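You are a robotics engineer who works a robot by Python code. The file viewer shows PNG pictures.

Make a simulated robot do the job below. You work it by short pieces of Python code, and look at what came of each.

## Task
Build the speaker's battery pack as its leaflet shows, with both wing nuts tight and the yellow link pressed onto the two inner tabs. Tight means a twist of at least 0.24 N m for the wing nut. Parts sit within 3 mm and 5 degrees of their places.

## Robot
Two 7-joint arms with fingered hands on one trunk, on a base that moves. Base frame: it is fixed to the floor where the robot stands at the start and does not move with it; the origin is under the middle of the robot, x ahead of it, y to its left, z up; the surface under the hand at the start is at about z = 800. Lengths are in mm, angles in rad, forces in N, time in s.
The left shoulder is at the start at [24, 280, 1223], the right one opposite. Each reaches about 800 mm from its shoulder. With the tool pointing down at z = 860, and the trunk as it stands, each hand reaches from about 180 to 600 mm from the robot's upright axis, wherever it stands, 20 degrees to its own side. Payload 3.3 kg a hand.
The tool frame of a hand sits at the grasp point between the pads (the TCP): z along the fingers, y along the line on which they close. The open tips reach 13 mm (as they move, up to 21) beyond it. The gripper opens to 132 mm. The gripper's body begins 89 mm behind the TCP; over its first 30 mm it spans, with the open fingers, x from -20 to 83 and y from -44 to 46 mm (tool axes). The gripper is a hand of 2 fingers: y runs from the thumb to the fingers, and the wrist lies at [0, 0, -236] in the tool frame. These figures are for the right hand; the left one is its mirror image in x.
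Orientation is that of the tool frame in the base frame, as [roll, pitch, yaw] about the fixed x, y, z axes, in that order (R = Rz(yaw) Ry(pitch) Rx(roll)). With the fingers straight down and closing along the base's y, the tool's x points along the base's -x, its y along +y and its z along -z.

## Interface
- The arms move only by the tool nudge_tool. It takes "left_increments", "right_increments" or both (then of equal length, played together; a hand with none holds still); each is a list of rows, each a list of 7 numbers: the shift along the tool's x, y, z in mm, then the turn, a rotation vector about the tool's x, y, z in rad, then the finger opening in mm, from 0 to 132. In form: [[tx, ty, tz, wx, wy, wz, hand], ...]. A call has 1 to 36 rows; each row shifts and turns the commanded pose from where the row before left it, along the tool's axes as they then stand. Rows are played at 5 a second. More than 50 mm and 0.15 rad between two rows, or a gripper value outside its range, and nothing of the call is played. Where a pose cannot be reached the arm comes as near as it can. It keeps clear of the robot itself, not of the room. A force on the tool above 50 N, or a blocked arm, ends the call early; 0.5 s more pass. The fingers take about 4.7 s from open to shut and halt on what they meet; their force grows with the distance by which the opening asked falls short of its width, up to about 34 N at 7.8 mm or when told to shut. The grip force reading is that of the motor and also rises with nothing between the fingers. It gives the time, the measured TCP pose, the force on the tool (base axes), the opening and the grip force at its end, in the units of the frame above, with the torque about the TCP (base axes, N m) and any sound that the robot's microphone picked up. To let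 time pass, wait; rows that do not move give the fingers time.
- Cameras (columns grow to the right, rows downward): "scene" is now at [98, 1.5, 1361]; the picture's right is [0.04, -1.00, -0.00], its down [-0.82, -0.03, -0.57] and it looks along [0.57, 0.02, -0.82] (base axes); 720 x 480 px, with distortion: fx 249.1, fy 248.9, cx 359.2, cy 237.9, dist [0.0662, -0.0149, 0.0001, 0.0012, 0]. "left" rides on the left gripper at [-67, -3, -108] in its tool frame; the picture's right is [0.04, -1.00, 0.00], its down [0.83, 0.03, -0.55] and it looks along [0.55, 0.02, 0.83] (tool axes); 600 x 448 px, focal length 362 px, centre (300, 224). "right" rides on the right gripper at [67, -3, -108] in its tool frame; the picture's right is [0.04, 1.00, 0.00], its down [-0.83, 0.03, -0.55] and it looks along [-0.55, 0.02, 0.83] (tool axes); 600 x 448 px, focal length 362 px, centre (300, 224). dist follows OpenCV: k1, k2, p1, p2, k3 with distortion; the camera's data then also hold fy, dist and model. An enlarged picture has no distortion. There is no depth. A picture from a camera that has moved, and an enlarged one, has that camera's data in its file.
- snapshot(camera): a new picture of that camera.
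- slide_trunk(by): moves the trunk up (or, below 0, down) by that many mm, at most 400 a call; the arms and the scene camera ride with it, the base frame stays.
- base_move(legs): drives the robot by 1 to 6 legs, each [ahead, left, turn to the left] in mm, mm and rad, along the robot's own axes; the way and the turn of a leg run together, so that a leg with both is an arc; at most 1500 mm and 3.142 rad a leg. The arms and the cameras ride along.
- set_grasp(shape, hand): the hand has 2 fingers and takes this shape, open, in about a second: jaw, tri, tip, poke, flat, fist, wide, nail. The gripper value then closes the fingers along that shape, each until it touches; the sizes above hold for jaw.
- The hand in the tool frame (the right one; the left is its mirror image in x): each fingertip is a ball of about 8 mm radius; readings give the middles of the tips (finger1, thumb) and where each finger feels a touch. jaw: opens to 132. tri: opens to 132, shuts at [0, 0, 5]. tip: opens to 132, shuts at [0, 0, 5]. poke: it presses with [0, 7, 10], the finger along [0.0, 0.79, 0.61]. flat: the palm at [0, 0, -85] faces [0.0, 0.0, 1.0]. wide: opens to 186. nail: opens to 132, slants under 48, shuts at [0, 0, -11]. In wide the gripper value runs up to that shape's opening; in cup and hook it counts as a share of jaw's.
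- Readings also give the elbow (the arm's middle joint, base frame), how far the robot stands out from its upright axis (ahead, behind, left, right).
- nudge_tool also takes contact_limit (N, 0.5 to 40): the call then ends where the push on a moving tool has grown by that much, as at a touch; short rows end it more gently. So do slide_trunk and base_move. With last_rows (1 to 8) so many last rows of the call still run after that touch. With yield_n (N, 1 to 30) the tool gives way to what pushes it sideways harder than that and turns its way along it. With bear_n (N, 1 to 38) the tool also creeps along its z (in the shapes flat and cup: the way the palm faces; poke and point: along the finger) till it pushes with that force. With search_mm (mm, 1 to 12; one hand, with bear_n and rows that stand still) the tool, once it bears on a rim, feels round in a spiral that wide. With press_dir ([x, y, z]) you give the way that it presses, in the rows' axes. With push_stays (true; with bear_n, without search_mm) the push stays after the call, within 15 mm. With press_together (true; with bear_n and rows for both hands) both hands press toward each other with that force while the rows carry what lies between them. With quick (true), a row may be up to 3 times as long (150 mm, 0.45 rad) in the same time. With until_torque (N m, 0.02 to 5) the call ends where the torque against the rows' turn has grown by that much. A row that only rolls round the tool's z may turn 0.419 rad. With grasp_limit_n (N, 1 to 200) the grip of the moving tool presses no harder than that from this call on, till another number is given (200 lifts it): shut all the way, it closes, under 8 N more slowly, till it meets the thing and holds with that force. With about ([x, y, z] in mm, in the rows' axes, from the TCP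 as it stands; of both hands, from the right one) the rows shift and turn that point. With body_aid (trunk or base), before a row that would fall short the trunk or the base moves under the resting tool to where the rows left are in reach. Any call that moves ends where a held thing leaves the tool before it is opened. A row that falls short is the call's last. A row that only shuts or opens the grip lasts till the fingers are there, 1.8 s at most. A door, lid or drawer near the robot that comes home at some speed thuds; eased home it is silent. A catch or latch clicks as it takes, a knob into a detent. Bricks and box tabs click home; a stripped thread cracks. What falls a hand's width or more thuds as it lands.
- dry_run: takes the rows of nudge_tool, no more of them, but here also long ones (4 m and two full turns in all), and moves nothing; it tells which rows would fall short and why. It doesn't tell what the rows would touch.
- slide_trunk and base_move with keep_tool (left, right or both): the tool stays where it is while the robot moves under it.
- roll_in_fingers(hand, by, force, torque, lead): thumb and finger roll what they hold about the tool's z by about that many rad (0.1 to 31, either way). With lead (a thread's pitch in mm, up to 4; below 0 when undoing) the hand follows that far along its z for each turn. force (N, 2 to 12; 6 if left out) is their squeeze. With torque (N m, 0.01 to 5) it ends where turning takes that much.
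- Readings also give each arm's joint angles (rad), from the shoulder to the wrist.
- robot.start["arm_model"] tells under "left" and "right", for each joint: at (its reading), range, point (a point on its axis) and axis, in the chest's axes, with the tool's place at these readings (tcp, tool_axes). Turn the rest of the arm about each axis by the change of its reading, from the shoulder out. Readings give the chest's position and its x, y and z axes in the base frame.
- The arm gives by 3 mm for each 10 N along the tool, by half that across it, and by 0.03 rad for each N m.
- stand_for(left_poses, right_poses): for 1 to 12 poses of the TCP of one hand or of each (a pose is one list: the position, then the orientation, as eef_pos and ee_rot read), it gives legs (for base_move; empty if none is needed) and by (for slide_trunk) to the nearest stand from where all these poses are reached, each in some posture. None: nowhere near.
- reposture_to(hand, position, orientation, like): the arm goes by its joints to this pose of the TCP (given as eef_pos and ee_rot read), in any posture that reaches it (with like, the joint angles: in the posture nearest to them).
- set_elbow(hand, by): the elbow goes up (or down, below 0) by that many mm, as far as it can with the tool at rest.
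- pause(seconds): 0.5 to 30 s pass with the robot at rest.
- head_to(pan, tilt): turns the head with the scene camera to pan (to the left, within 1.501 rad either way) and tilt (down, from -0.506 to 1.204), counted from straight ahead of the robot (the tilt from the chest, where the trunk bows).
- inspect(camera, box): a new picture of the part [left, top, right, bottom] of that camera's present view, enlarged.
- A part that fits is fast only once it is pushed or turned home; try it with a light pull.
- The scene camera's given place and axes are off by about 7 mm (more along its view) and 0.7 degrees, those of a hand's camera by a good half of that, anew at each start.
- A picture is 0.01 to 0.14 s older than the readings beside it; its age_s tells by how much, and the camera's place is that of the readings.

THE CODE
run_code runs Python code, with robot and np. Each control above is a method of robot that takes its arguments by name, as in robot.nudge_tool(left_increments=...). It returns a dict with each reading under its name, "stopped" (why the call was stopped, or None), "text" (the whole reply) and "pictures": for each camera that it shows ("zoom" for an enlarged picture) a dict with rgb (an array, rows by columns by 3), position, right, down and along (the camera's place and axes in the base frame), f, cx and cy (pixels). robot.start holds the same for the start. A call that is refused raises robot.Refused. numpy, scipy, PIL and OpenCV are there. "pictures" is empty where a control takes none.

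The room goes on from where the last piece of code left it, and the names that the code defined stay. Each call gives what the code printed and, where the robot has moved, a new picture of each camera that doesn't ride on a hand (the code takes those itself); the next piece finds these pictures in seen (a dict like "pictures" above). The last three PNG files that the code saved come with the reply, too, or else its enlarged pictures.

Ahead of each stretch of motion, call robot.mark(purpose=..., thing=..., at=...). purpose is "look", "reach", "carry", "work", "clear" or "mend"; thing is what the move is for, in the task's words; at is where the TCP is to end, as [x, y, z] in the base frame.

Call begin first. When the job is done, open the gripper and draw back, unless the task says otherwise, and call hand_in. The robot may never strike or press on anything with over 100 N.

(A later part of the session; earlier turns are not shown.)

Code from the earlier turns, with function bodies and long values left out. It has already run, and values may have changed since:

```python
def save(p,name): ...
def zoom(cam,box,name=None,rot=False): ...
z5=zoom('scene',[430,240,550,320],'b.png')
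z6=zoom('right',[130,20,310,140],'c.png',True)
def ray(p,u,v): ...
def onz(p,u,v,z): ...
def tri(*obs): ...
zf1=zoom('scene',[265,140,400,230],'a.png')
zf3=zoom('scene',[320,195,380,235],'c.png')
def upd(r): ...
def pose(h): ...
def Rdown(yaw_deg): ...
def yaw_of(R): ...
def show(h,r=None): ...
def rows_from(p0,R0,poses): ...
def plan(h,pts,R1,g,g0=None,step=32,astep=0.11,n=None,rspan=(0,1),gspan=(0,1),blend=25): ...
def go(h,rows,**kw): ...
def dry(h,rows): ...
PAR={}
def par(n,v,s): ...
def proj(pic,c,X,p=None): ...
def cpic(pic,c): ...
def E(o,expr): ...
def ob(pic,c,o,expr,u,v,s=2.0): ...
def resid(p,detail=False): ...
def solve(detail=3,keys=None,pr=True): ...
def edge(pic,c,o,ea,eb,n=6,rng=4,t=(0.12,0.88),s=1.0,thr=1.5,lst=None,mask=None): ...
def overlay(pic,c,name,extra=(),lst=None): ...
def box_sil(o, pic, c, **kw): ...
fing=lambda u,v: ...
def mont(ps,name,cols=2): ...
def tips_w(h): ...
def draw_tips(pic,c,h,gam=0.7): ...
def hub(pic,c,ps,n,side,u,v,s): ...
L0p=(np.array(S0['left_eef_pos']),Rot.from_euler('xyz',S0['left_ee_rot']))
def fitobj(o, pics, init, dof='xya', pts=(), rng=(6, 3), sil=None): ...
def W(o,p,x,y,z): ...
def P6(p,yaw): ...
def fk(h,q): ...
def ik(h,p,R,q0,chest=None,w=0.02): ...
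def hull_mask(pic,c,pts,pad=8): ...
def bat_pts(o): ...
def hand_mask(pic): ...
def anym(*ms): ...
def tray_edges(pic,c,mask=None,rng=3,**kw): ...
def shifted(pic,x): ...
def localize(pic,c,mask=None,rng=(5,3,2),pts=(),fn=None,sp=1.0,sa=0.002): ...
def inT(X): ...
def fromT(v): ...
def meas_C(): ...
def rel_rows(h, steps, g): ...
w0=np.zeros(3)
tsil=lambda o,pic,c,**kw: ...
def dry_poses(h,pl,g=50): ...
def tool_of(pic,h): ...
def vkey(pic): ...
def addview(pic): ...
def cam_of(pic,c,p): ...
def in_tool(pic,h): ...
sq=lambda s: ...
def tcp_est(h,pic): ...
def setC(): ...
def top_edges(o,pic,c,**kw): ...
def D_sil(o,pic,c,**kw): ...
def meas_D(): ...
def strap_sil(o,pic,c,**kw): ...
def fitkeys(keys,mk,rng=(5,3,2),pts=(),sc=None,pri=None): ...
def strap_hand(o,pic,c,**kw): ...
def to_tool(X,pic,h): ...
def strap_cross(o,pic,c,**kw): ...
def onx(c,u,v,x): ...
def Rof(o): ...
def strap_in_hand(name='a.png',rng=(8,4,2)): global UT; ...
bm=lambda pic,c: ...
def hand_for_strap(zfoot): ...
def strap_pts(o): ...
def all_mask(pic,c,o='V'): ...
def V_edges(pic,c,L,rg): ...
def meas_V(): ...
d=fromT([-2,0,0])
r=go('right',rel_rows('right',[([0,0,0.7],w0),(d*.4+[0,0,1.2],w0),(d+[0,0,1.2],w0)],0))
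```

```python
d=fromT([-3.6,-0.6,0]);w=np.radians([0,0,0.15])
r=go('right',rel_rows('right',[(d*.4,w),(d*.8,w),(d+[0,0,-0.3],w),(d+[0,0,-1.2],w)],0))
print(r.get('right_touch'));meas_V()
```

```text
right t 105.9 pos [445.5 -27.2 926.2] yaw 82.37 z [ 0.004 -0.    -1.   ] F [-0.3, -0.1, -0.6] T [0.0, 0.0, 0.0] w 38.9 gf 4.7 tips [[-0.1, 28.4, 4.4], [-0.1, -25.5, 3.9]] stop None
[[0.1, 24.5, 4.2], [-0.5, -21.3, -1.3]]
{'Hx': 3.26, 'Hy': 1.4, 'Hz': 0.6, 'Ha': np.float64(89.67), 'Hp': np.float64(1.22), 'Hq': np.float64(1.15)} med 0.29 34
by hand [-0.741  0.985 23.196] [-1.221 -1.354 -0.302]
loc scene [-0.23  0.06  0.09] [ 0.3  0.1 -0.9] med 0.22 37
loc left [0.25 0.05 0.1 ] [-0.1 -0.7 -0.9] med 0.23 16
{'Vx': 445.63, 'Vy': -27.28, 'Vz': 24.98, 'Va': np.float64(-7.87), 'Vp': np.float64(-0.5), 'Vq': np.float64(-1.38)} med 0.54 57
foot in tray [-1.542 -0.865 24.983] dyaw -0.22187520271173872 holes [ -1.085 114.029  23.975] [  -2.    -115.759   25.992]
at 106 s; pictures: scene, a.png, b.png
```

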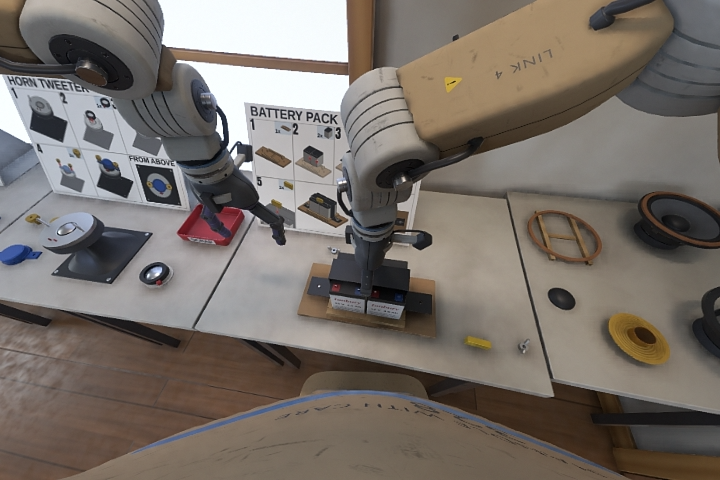

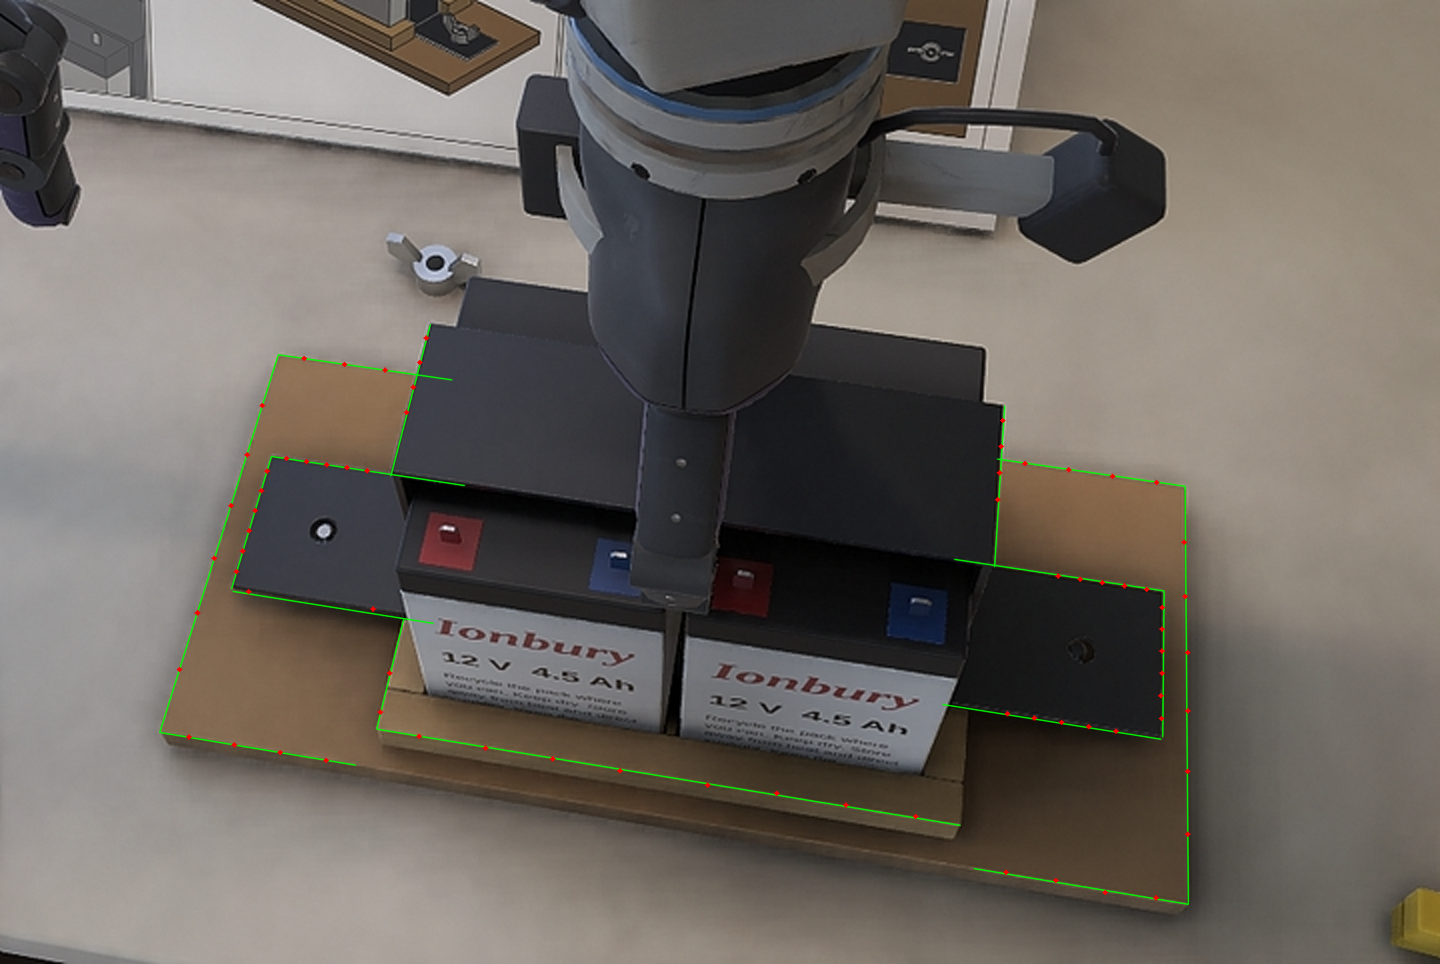

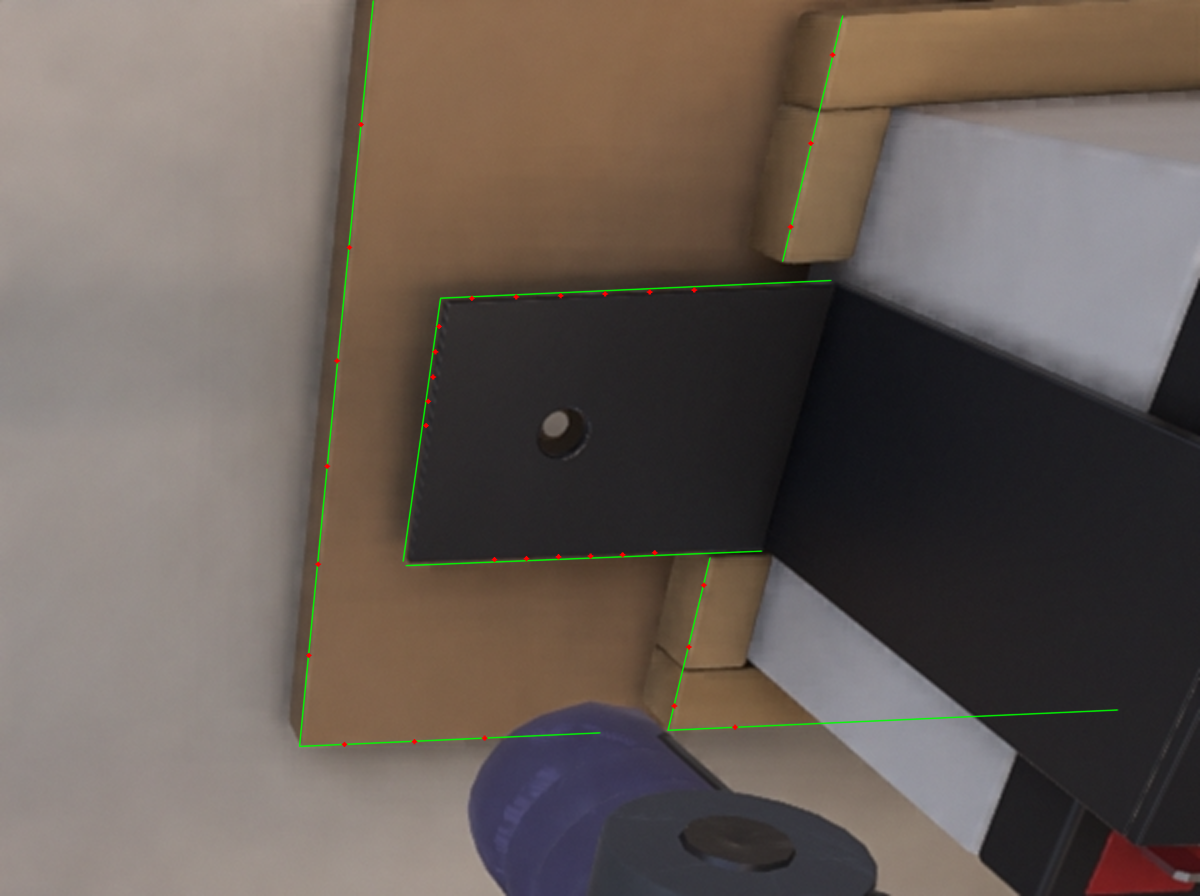

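```python
d=fromT([1.3,0.4,0]);w=np.radians([0,0,0.6])
r=go('right',rel_rows('right',[(d*.5+[0,0,.3],w*.5),(d+[0,0,.2],w),(d+[0,0,-0.4],w)],0))
print(r.get('right_touch'));meas_V();mont([zoom('scene',[295,270,355,310]),zoom('scene',[390,282,450,322])],'c.png')
```

```text
right t 107.3 pos [446.4 -26.2 926.5] yaw 82.77 z [ 0.001 -0.002 -1.   ] F [0.3, 0.5, 3.9] T [-0.02, 0.07, 0.02] w 39.1 gf 4.3 tips [[0.7, 28.0, 4.0], [-0.1, -25.5, 3.9]] stop None
[[0.2, 25.6, 8.4], [0.2, -23.7, 5.4]]
{'Hx': 3.27, 'Hy': 1.52, 'Hz': 0.52, 'Ha': np.float64(89.59), 'Hp': np.float64(1.57), 'Hq': np.float64(1.13)} med 0.17 34
by hand [-1.06   1.211 23.415] [-1.685 -1.219  0.028]
loc scene [-0.21  0.04  0.01] [ 0.3  0.1 -0.7] med 0.23 37
loc left [0.25 0.04 0.16] [-0.1 -0.6 -0.8] med 0.16 16
{'Vx': 446.06, 'Vy': -27.05, 'Vz': 24.1, 'Va': np.float64(-7.4), 'Vp': np.float64(-0.92), 'Vq': np.float64(-1.24)} med 0.43 52
foot in tray [-1.152 -0.584 24.095] dyaw 0.2494132078662274 holes [ -1.632 114.3    22.247] [  -0.672 -115.467   25.943]
at 107 s; pictures: scene, a.png, b.png, c.png
```

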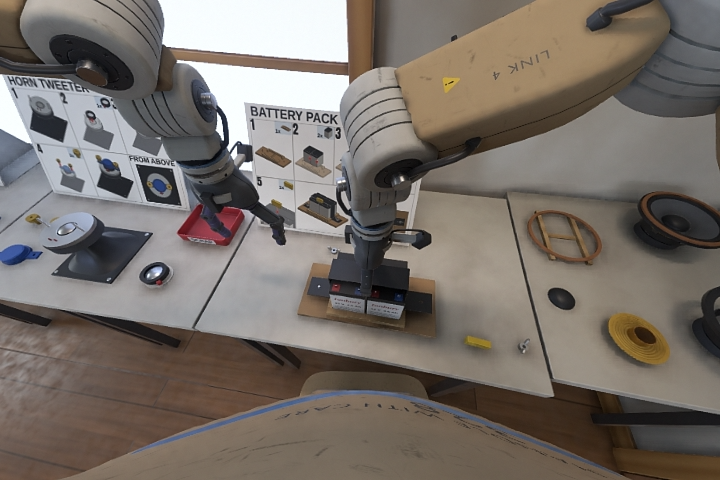

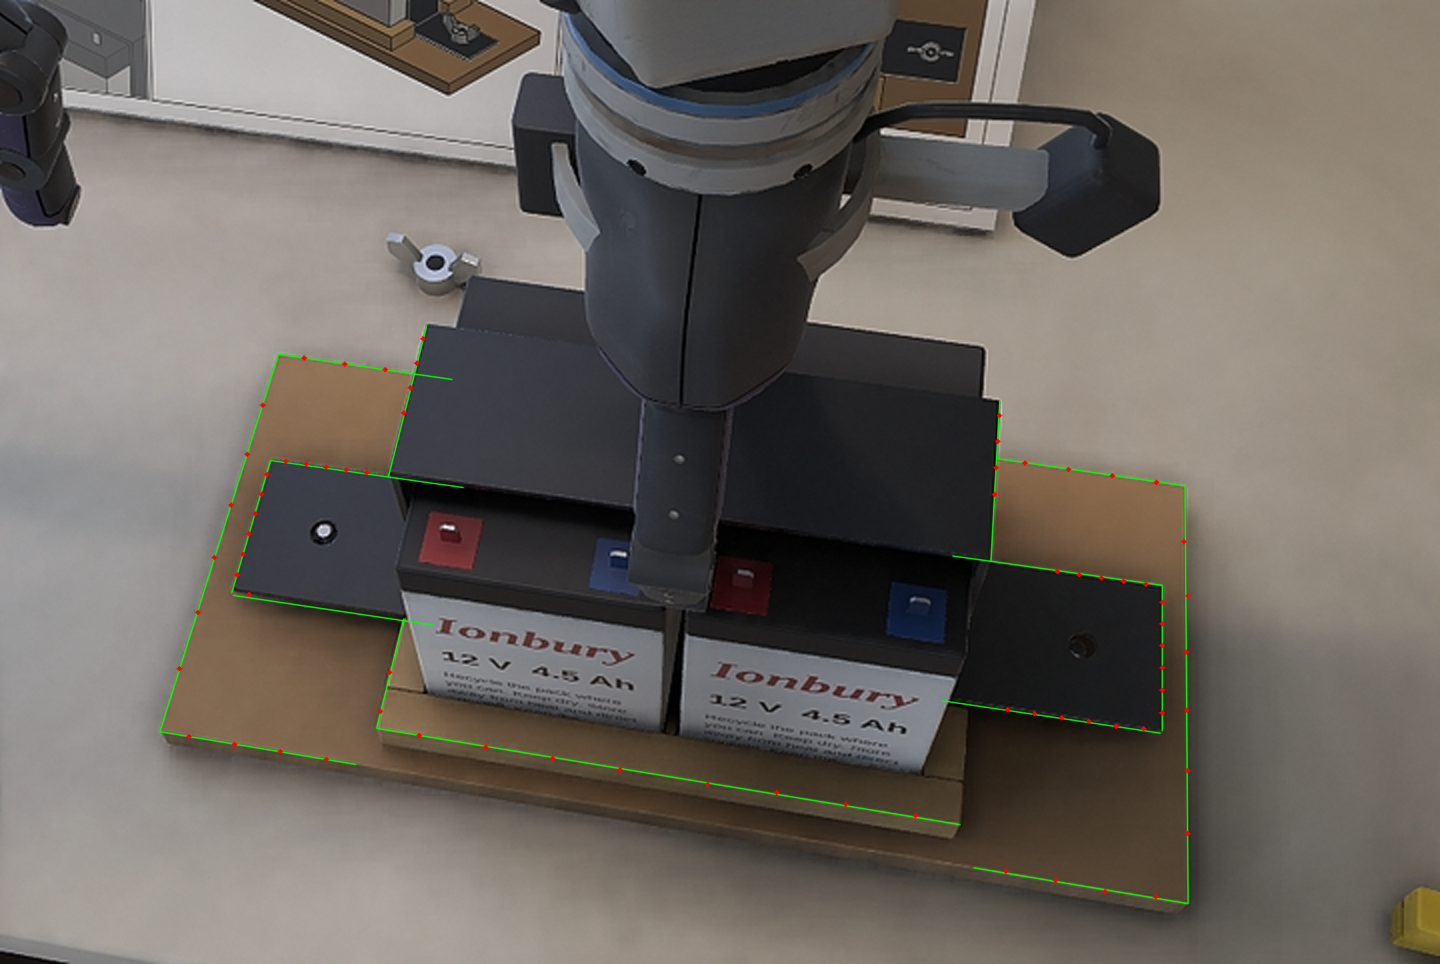

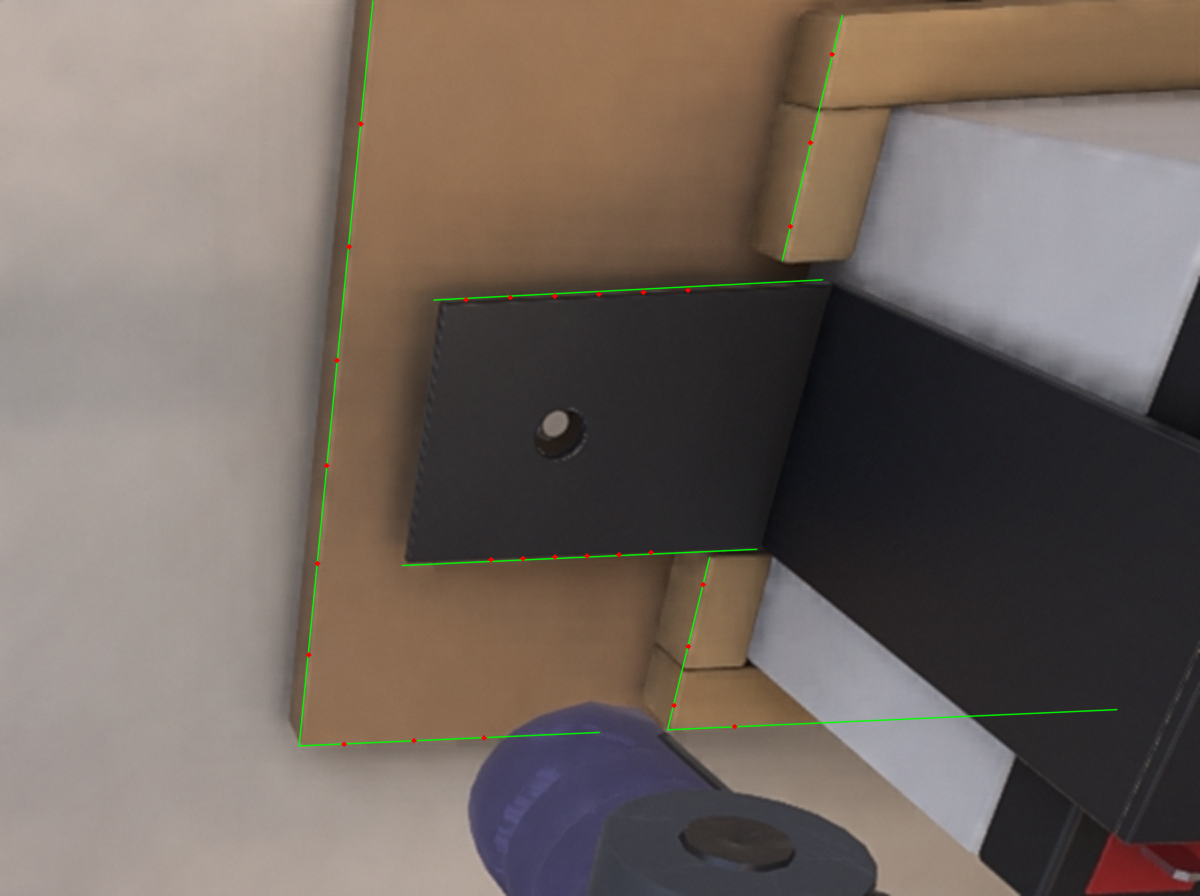

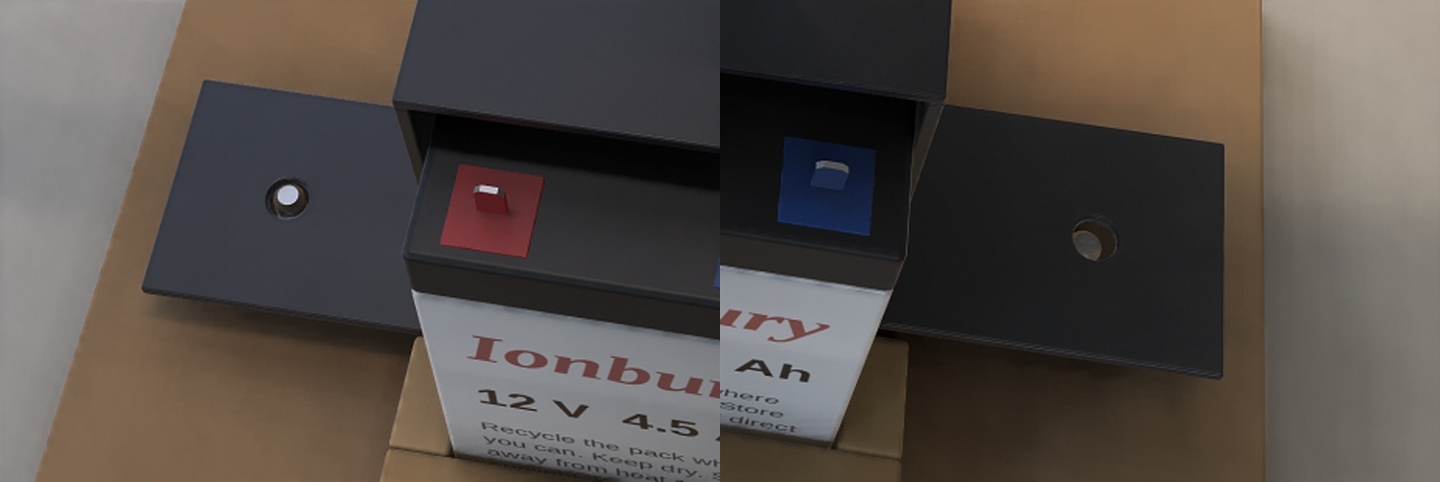

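```python
d=fromT([1.2,0.7,0])
r=go('right',rel_rows('right',[(d*.2+[0,0,1.2],w0),(d*.7+[0,0,1.8],w0),(d+[0,0,1.6],w0),(d+[0,0,0.4],w0)],0))
print(r.get('right_touch'));meas_V();mont([zoom('scene',[295,270,355,310]),zoom('scene',[390,282,450,322])],'c.png')
```

```text
right t 108.3 pos [447.5 -26.8 926.9] yaw 82.77 z [ 0.001 -0.002 -1.   ] F [-0.5, 0.2, 1.0] T [-0.01, 0.06, -0.01] w 38.9 gf 4.3 tips [[0.7, 28.0, 4.0], [-0.1, -25.5, 3.9]] stop None
[[0.2, 24.8, 7.5], [0.1, -21.9, 2.7]]
{'Hx': 3.07, 'Hy': 1.56, 'Hz': 0.76, 'Ha': np.float64(89.55), 'Hp': np.float64(1.68), 'Hq': np.float64(1.25)} med 0.27 34
by hand [ 0.44   0.333 23.914] [-1.79  -1.339 -0.015]
loc scene [-0.28  0.04 -0.08] [ 0.4  0.1 -1.2] med 0.36 38
loc left [0.24 0.05 0.13] [-0.1 -0.6 -0.8] med 0.16 16
{'Vx': 446.94, 'Vy': -27.62, 'Vz': 25.04, 'Va': np.float64(-7.63), 'Vp': np.float64(-1.04), 'Vq': np.float64(-1.36)} med 0.79 59
foot in tray [-0.204 -1.025 25.041] dyaw 0.019200253358191446 holes [ -0.218 113.856  22.957] [  -0.19  -115.905   27.124]
at 108 s; pictures: scene, a.png, b.png, c.png
```

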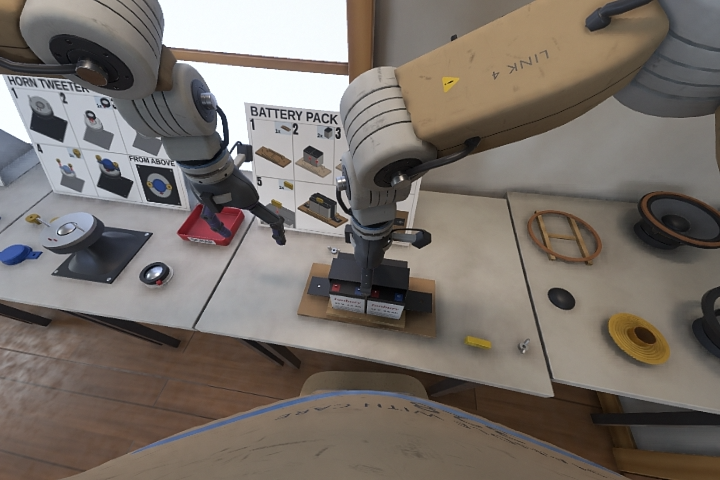

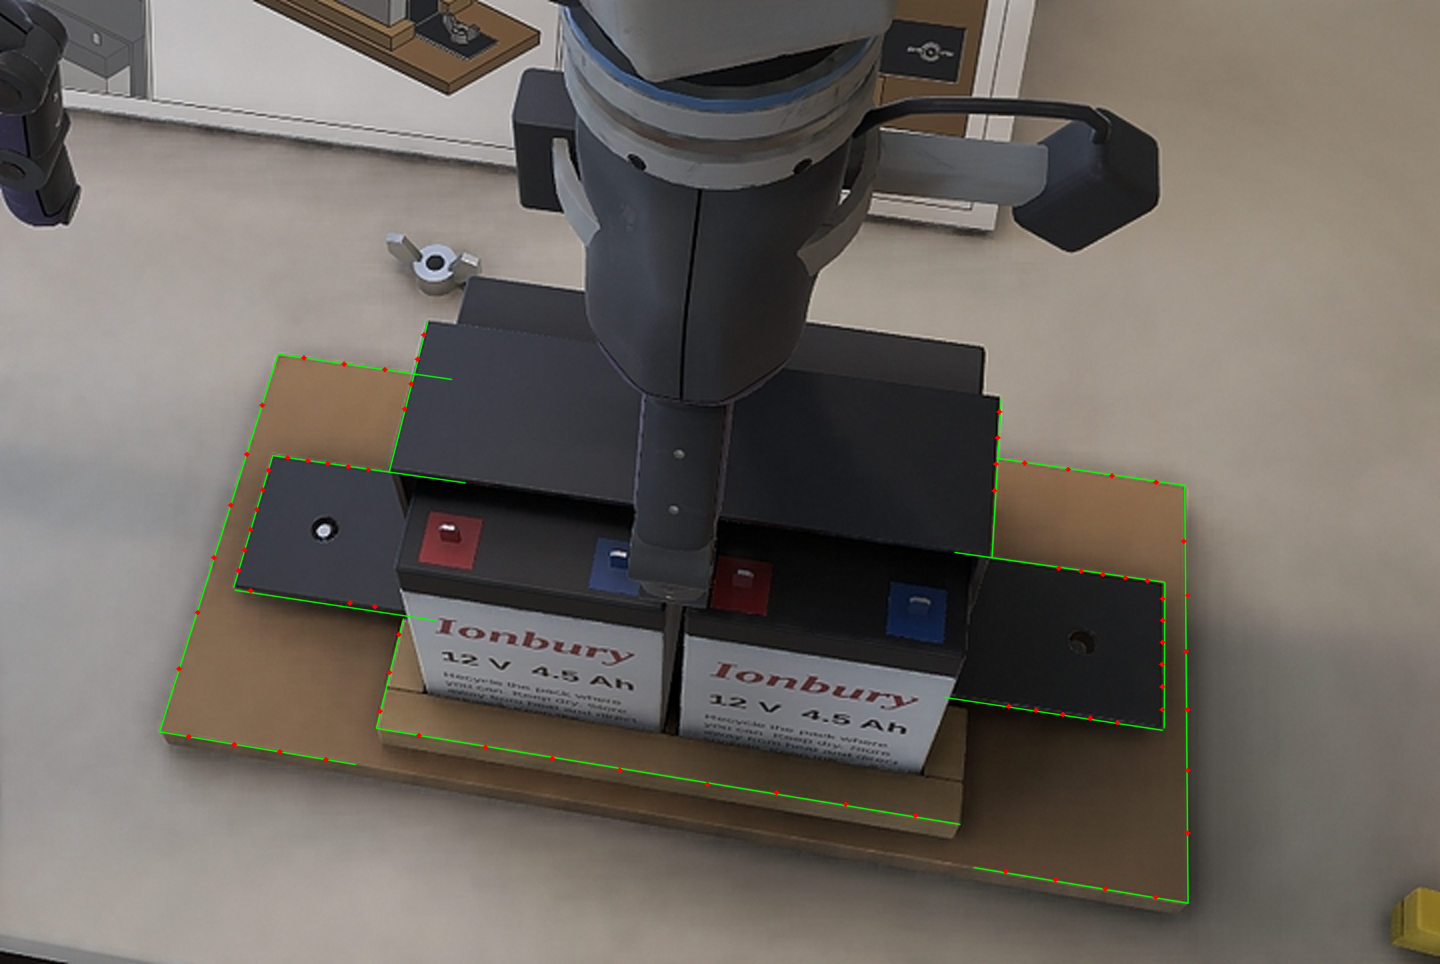

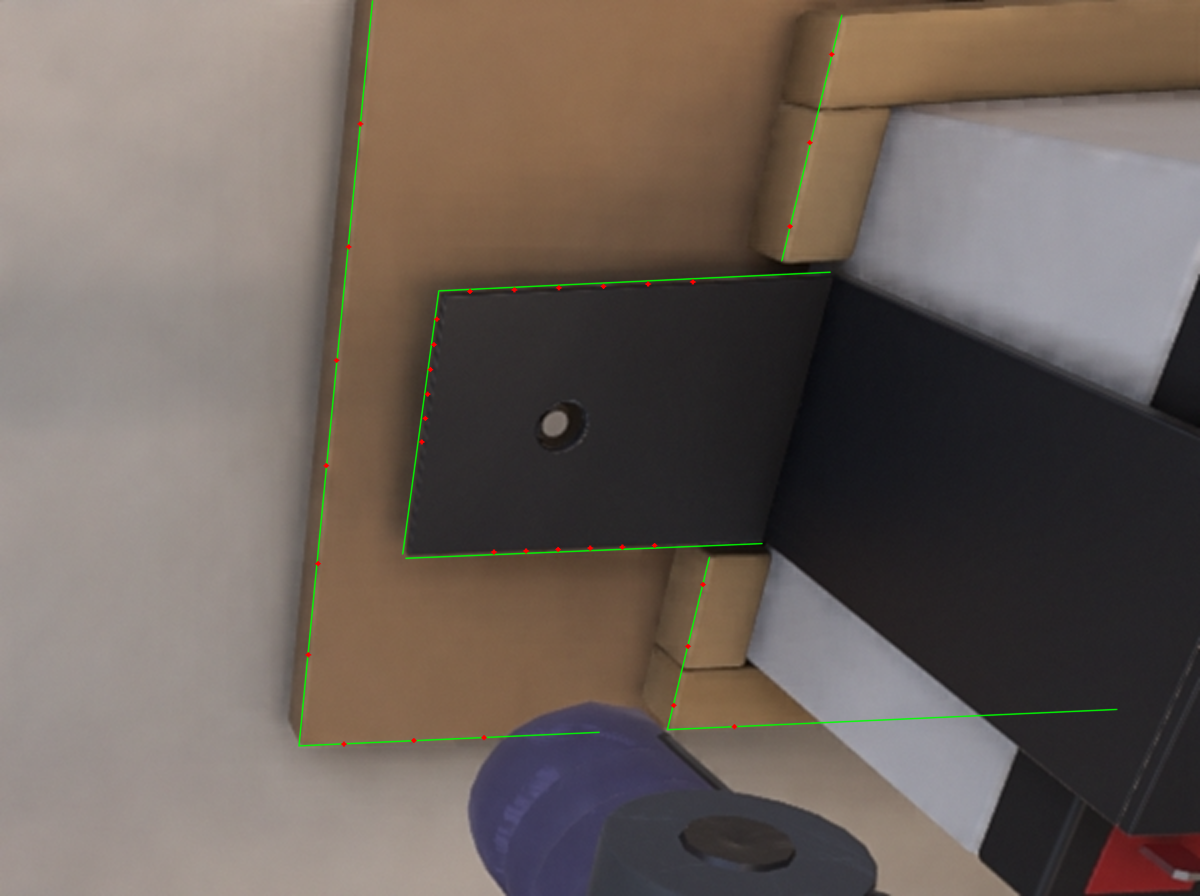

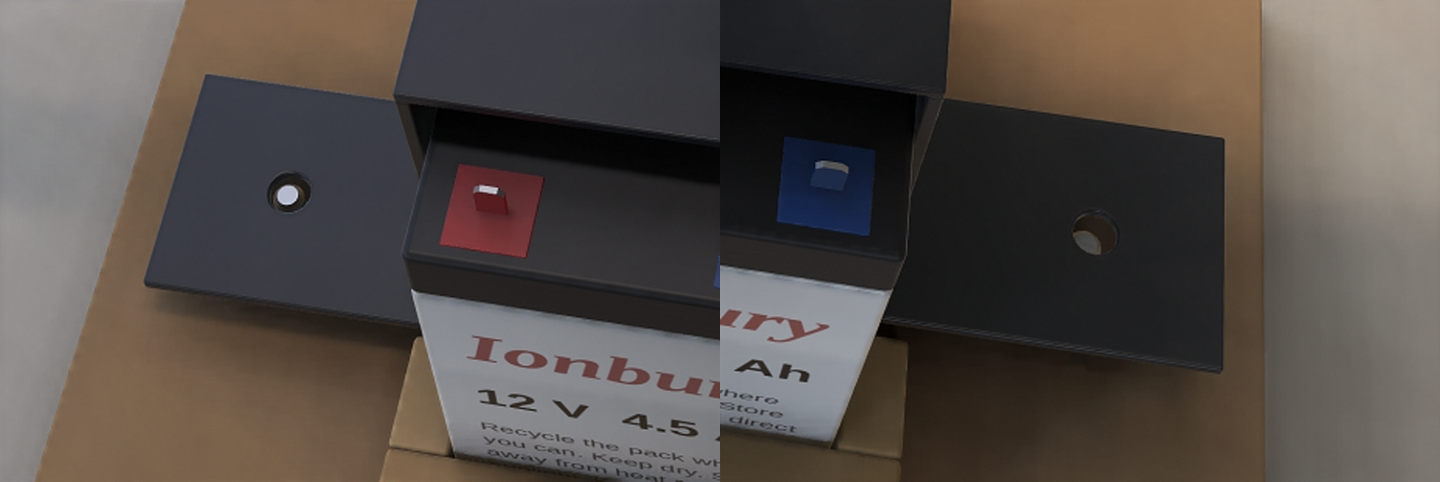

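```python
robot.mark(purpose='clear',thing='strap',at=[447.5,-26.8,928])
r=go('right',[[0,0,-0.4,0,0,0,47],[0,0,-0.4,0,0,0,52],[0,0,0,0,0,0,52]])
print(r.get('right_touch'),[l for l in r['text'].split('\n') if not l.startswith(('left','right','chest'))])
s45=zoom('scene',[285,215,460,345],'a.png');l45=zoom('left',[330,0,600,210],'b.png');mont([zoom('scene',[295,270,355,310]),zoom('scene',[390,282,450,322])],'c.png')
```

```text
right t 109.8 pos [447.4 -27.4 927.4] yaw 82.77 z [ 0.001 -0.002 -1.   ] F [0.9, 0.2, 0.6] T [0.02, 0.05, -0.03] w 53.4 gf 0.1 tips [[-0.2, 34.2, 4.7], [-0.2, -34.0, 3.7]] stop None
[[-0.5, 34.6, 14.1], None] ['t: 109.8', 'trunk travel left (down, up): [-503.0, 258.0]', 'robot x, y, heading: [119.8, -23.0, 0.006]', 'stands out: [458.0, 309.0, 459.0, 341.0]', 'head pan, tilt: [0.037, 0.956]']
at 110 s; pictures: scene, a.png, b.png, c.png
```

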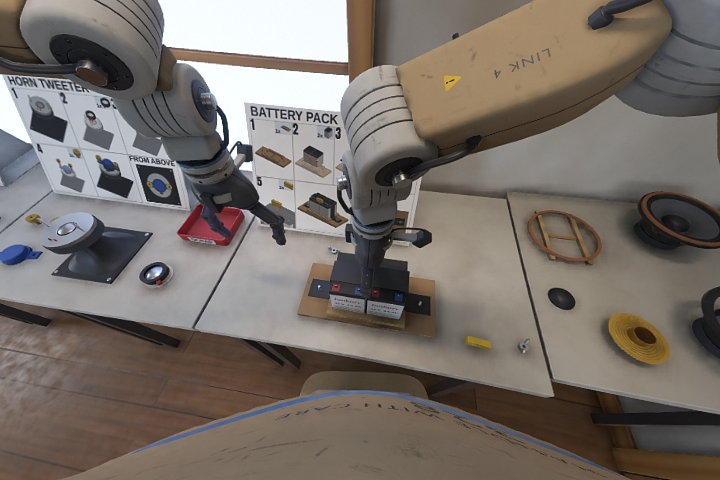

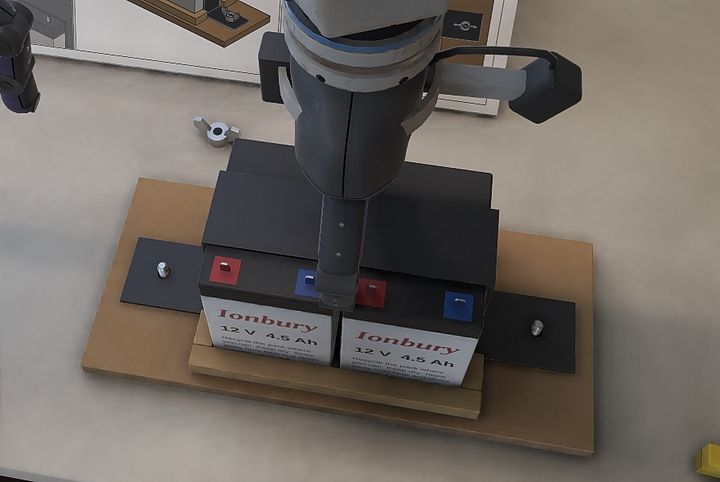

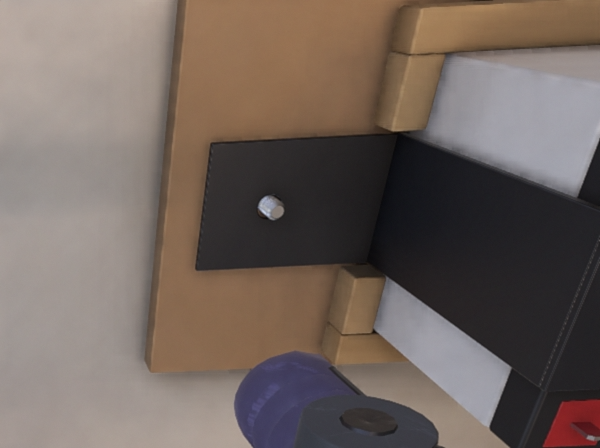

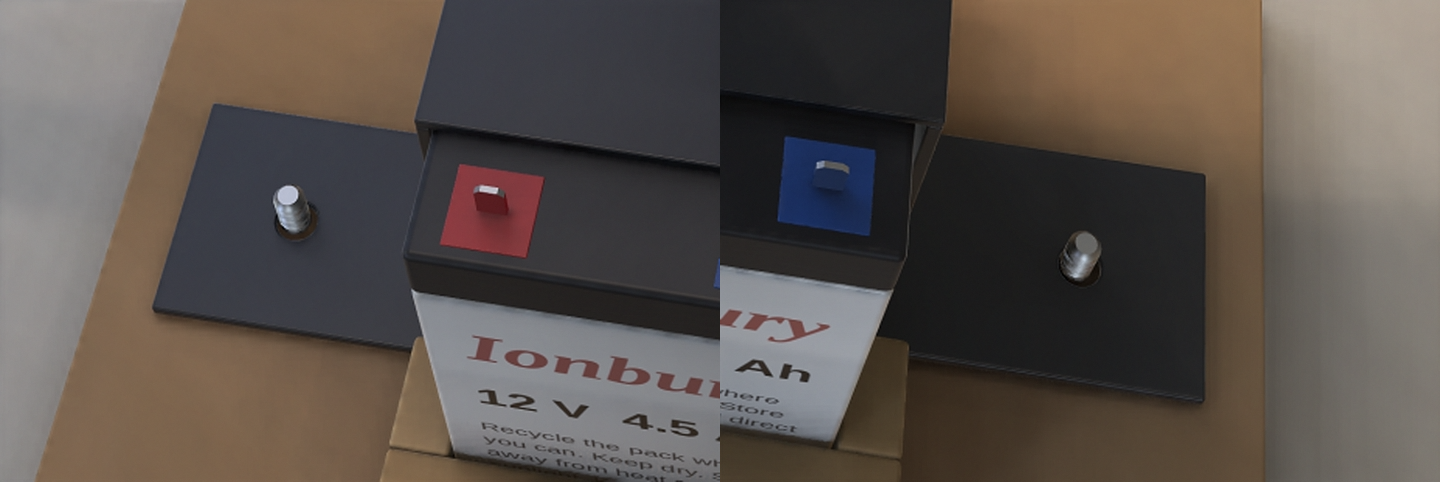

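```python
n2=zoom('scene',[495,327,555,367],'a.png');n1=zoom('scene',[303,230,363,270],'b.png');lk=zoom('scene',[447,323,507,363],'c.png')
c6=cpic(z6,'right');c5=cpic(z5,'scene');c3=cpic(zf3,'scene');F=lambda u,v:(599-u,447-v)
print('nut2 hole',tri((c5,502,287),(c6,*F(499,259))))
print('wing far top',tri((c5,527,248),(c6,*F(535,208))),'near',tri((c5,499,303),(c6,*F(484,297))))
print('body',[onz(c6,*F(u,v),810) for u,v in((471,259),(528,260),(499,230),(500,290))])
print('link',[tri((c5,*a),(c6,*F(*b))) for a,b in(((220,240),(99,185)),((335,264),(256,228)),((218,266),(88,226)),((337,291),(247,270)))])
print('link foot',onz(c5,201,286,800),onz(c5,317,310,800))
print('nut1 base',onz(c3,303,283,800),onz(c3,273,266,800),onz(c3,331,268,800))
```

```text
nut2 hole (array([ 355.04 , -337.811,  809.24 ]), [0.24, 0.24])
wing far top (array([ 366.157, -345.49 ,  820.648]), [0.11, 0.11]) near (array([ 343.74 , -328.617,  819.094]), [0.02, 0.02])
body [array([ 354.721, -329.773,  810.   ]), array([ 355.134, -345.176,  810.   ]), array([ 362.547, -338.644,  810.   ]), array([ 347.251, -336.293,  810.   ])]
link [(array([ 366.855, -228.544,  820.637]), [0.28, 0.28]), (array([ 357.779, -270.349,  820.449]), [0.17, 0.17]), (array([ 356.348, -225.819,  819.724]), [0.34, 0.34]), (array([ 346.703, -267.572,  821.182]), [0.69, 0.69])]
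link foot [ 356.683 -225.971  800.   ] [ 347.677 -268.959  800.   ]
nut1 base [563.275  63.183 800.   ] [568.473  70.804 800.   ] [568.146  56.666 800.   ]
at 110 s; pictures: a.png, b.png, c.png
```

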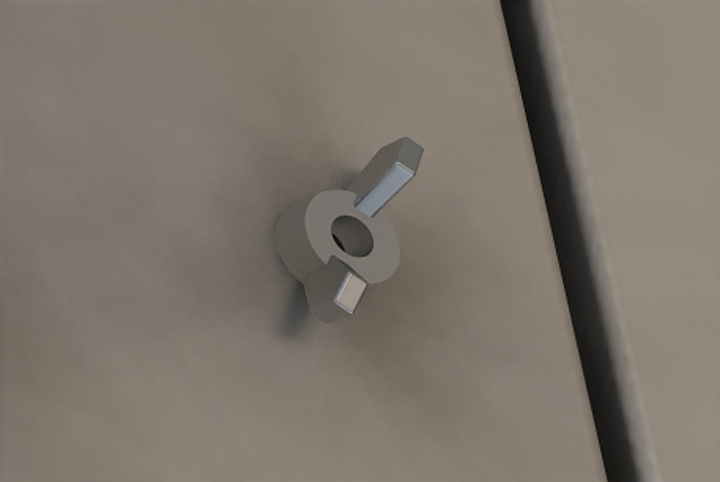

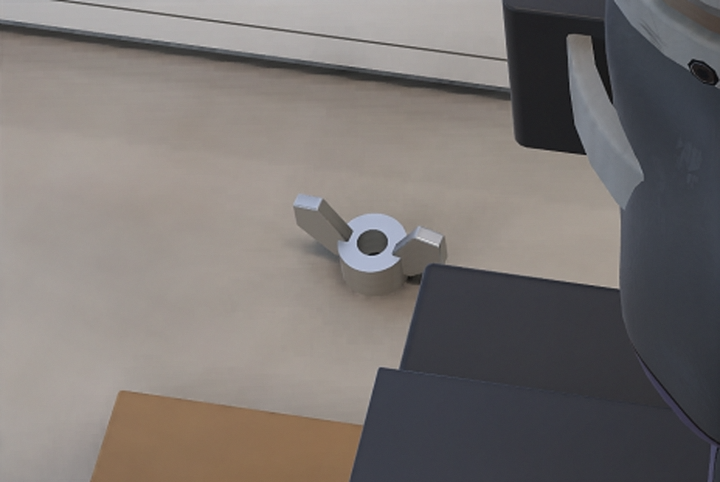

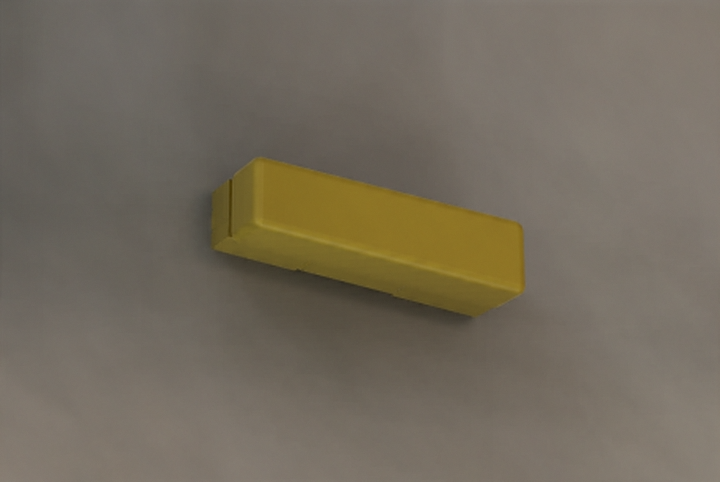

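```python
def on_tool_plane(pic,c,ps,u,v,ax,val):
    o,d=ray(cpic(pic,c),u,v);o=ps[1].inv().apply(o-ps[0]);d=ps[1].inv().apply(d);return o+d*(val-o[ax])/d[ax]
ps=pose('right')
print('block',[on_tool_plane(s45,'scene',ps,u,v,1,8) for u,v in((261,97),(259,52))],'cam',on_tool_plane(s45,'scene',ps,535,124,1,10))
print('blockL',[on_tool_plane(zf1,'scene',L0p,u,v,0,x) for x in(30,35,40) for u,v in((265,191),(337,191))])
cn=cpic(n2,'scene');N2=onz(cn,352,236,809.6);wa,wb=onz(cn,409,153,820),onz(cn,351,292,820);ang=np.degrees(np.arctan2(*(wa-wb)[1::-1]));print(N2,wa,wb,ang)
cn=cpic(n1,'scene');N1=onz(cn,372,242,809.6);wa,wb=onz(cn,307,202,820),onz(cn,427,237,820);ang1=np.degrees(np.arctan2(*(wa-wb)[1::-1]));print(N1,wa,wb,ang1)
SR=E('T','0,-sy,0')(PAR);SL=E('T','0,sy,0')(PAR);print(SR,SL)
dry_poses('right',[([447,-27,955],82.7),([400,-200,950],110),([N2[0],N2[1],840],ang+180),([N2[0],N2[1],797],ang+180),([N2[0],N2[1],850],ang+180),([SR[0],SR[1],850],112),([SR[0],SR[1],819],112),([SR[0],SR[1],819],52)])
```

```text
block [array([ -40.455,    8.   , -108.677]), array([ -39.581,    8.   , -139.869])] cam [  71.4     10.    -117.365]
blockL [array([ 30.   ,   8.324, -99.097]), array([ 30.   ,  -6.544, -99.343]), array([  35.   ,    7.011, -103.414]), array([  35.   ,   -7.508, -103.654]), array([  40.   ,    5.698, -107.731]), array([  40.   ,   -8.472, -107.965])]
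[ 354.863 -337.538  809.6  ] [ 365.988 -345.405  820.   ] [ 343.589 -328.36   820.   ] -37.26987788798575
[570.604  63.707 809.6  ] [573.745  77.05  820.   ] [565.599  50.601 820.   ] 72.88226676023369
[ 431.984 -140.506  800.174] [462.569  87.249 800.174]
every row is in reach
right fingertips at the last pose, as now bent (base frame): [[406.0, -118.0, 814.0], [461.0, -160.0, 816.0]]
at 110 s; pictures: scene
```

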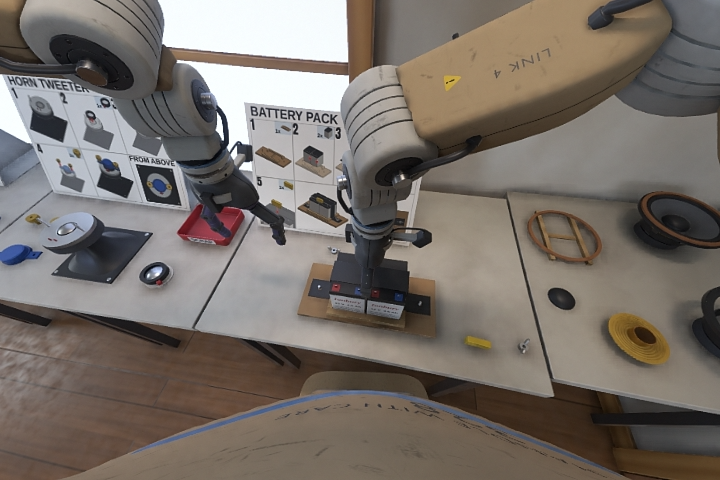

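```python
robot.mark(purpose='clear',thing='strap',at=[447,-30,955])
r=go('right',rel_rows('right',[([0,0,6],w0),([0,0,18],w0),([0,-3,28],w0)],53))
robot.mark(purpose='reach',thing='right wing nut',at=[N2[0],N2[1],798])
r=upd(robot.set_grasp(shape='nail',hand='right'));show('right')
rows=plan('right',[[415,-160,955],[N2[0],N2[1],880],[N2[0],N2[1],838]],Rdown(ang+180),28,g0=28,step=25,blend=40,rspan=(0,.9));print(len(rows));dry('right',rows)
r=go('right',rows,grasp_limit_n=200)
R46=robot.snapshot(camera='right')['pictures']['right'];save(R46,'a.png');s46=zoom('scene',[470,290,605,380],'b.png')
```

```text
right t 110.7 pos [448.6 -29.3 956.3] yaw 82.77 z [ 0.004 -0.    -1.   ] F [-0.6, 0.8, 0.3] T [0.04, 0.0, 0.0] w 53.2 gf 0.1 tips [[-0.2, 34.2, 4.7], [-0.2, -34.0, 3.7]] stop None
right t 111.6 pos [448.6 -29.2 956. ] yaw 82.77 z [ 0.001 -0.002 -1.   ] F [0.4, -0.6, -0.6] T [0.03, -0.03, 0.01] w 124.4 gf 0.2 tips [[-0.1, 72.0, 6.6], [0.2, -72.1, 5.3]] stop None
17
every row is in reach
right fingertips at the last pose, as now bent (base frame): [[313.0, -396.0, 833.0], [400.0, -280.0, 833.0]]
right t 116.2 pos [ 356.6 -338.2  836. ] yaw 143.04 z [ 0.003 -0.001 -1.   ] F [0.5, 1.0, 0.4] T [0.05, -0.03, 0.0] w 29.8 gf 0.1 tips [[-0.7, 22.3, -11.3], [-0.5, -22.8, -11.1]] stop None
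at 116 s; pictures: scene, a.png, b.png
```

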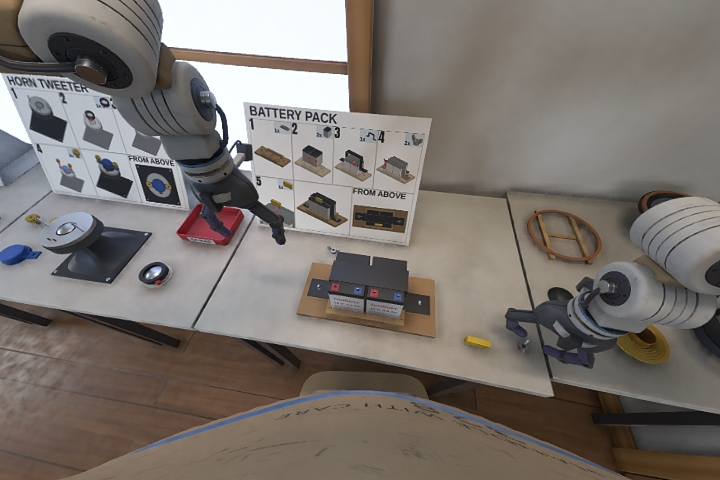

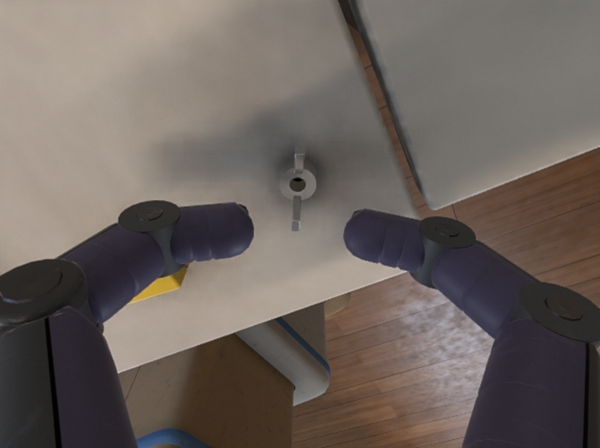

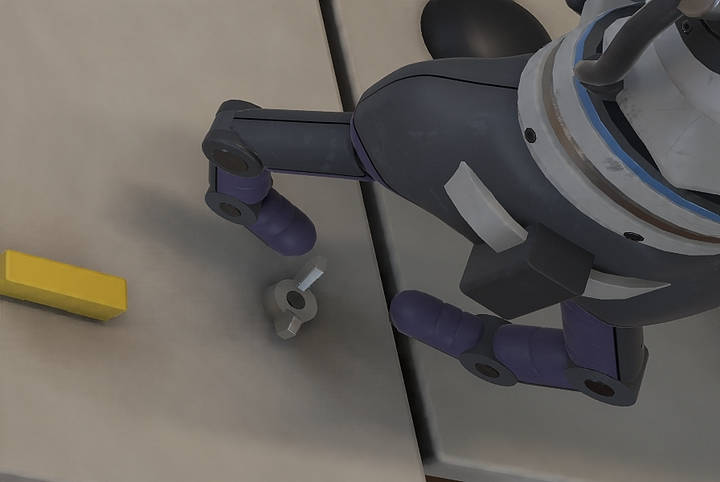

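```python
r46=zoom('right',[230,135,370,240],'a.png')
ct=cpic(in_tool(R46,'right'),'right');print('hubs',onx(ct,149,213,9.3),onx(ct,32,282,10.6),onx(ct,447,230,9.3),onx(ct,570,307,9.9))
def nut_in_tool(pic,h,hole,wA,wB,zh=None):
    c=cpic(in_tool(pic,h),h)
    H=onz(c,*hole,zh);A=onz(c,*wA,zh-10.4);B=onz(c,*wB,zh-10.4)
    print('hole',H,'wings',A,B,'mid',(A+B)/2,'span',np.linalg.norm(A-B).round(2),'ang',np.degrees(np.arctan((A-B)[1]/(A-B)[0])).round(2));return H
p=tcp_est('right',R46);print(p)
nut_in_tool(R46,'right',(297,183.5),(299.5,158),(295.5,226),p[2]-809.6)
print(pose('right')[1].inv().apply(N2-p))
zoom('right',[190,180,410,290],'b.png');
```

```text
hubs [  9.3   -43.925 -15.76 ] [ 10.6   -57.814 -46.962] [  9.3    42.36  -18.532] [  9.9    59.696 -48.018]
[ 356.787 -337.351  836.049]
hole [-1.008 -1.12  26.449] wings [14.609 -0.679 16.049] [-14.772  -1.059  16.049] mid [-0.081 -0.869 16.049] span 29.38 ang 0.74
[-1.505  1.323 26.444]
at 116 s; pictures: a.png, b.png
```

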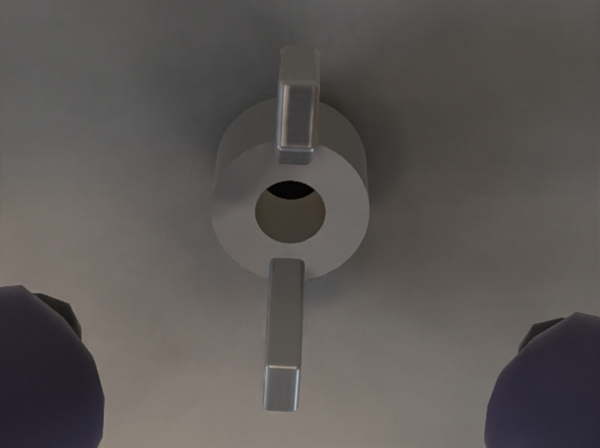

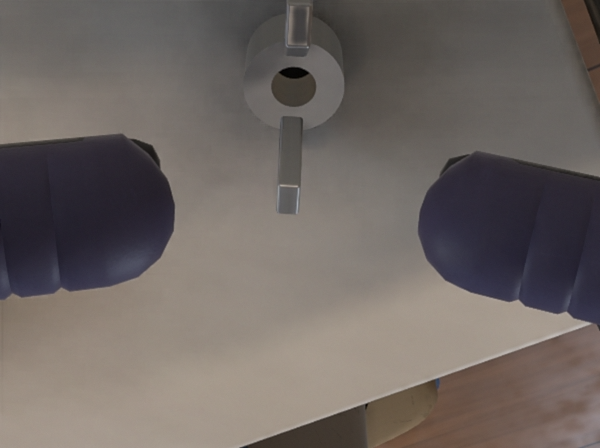

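```python
r=go('right',[[-0.4,-0.2,7,0,0,0.005,26],[-0.4,-0.2,12,0,0,0.004,26],[-0.2,0,10,0,0,0,26],[0,0,6,0,0,0,26]],contact_limit=3)
r47=zoom('right',[200,155,400,305],'a.png');print(tcp_est('right',r47))
q=in_tool(r47,'right');print(proj(q,'right',np.array([[0,0,tcp_est('right',r47)[2]-809.6],[0,12,-11],[0,-12,-11]])))
```

```text
right t 118.1 pos [ 355.5 -337.8  803.2] yaw 142.59 z [ 0.    -0.003 -1.   ] F [-0.1, -0.3, -0.9] T [0.04, -0.02, 0.01] w 25.1 gf 0.1 tips [[-0.1, 21.2, -11.6], [-0.3, -21.3, -10.7]] stop None
[ 354.892 -336.785  803.287]
[[297.515 215.225]
 [409.663 244.372]
 [184.181 235.657]]
at 118 s; pictures: scene, a.png
```

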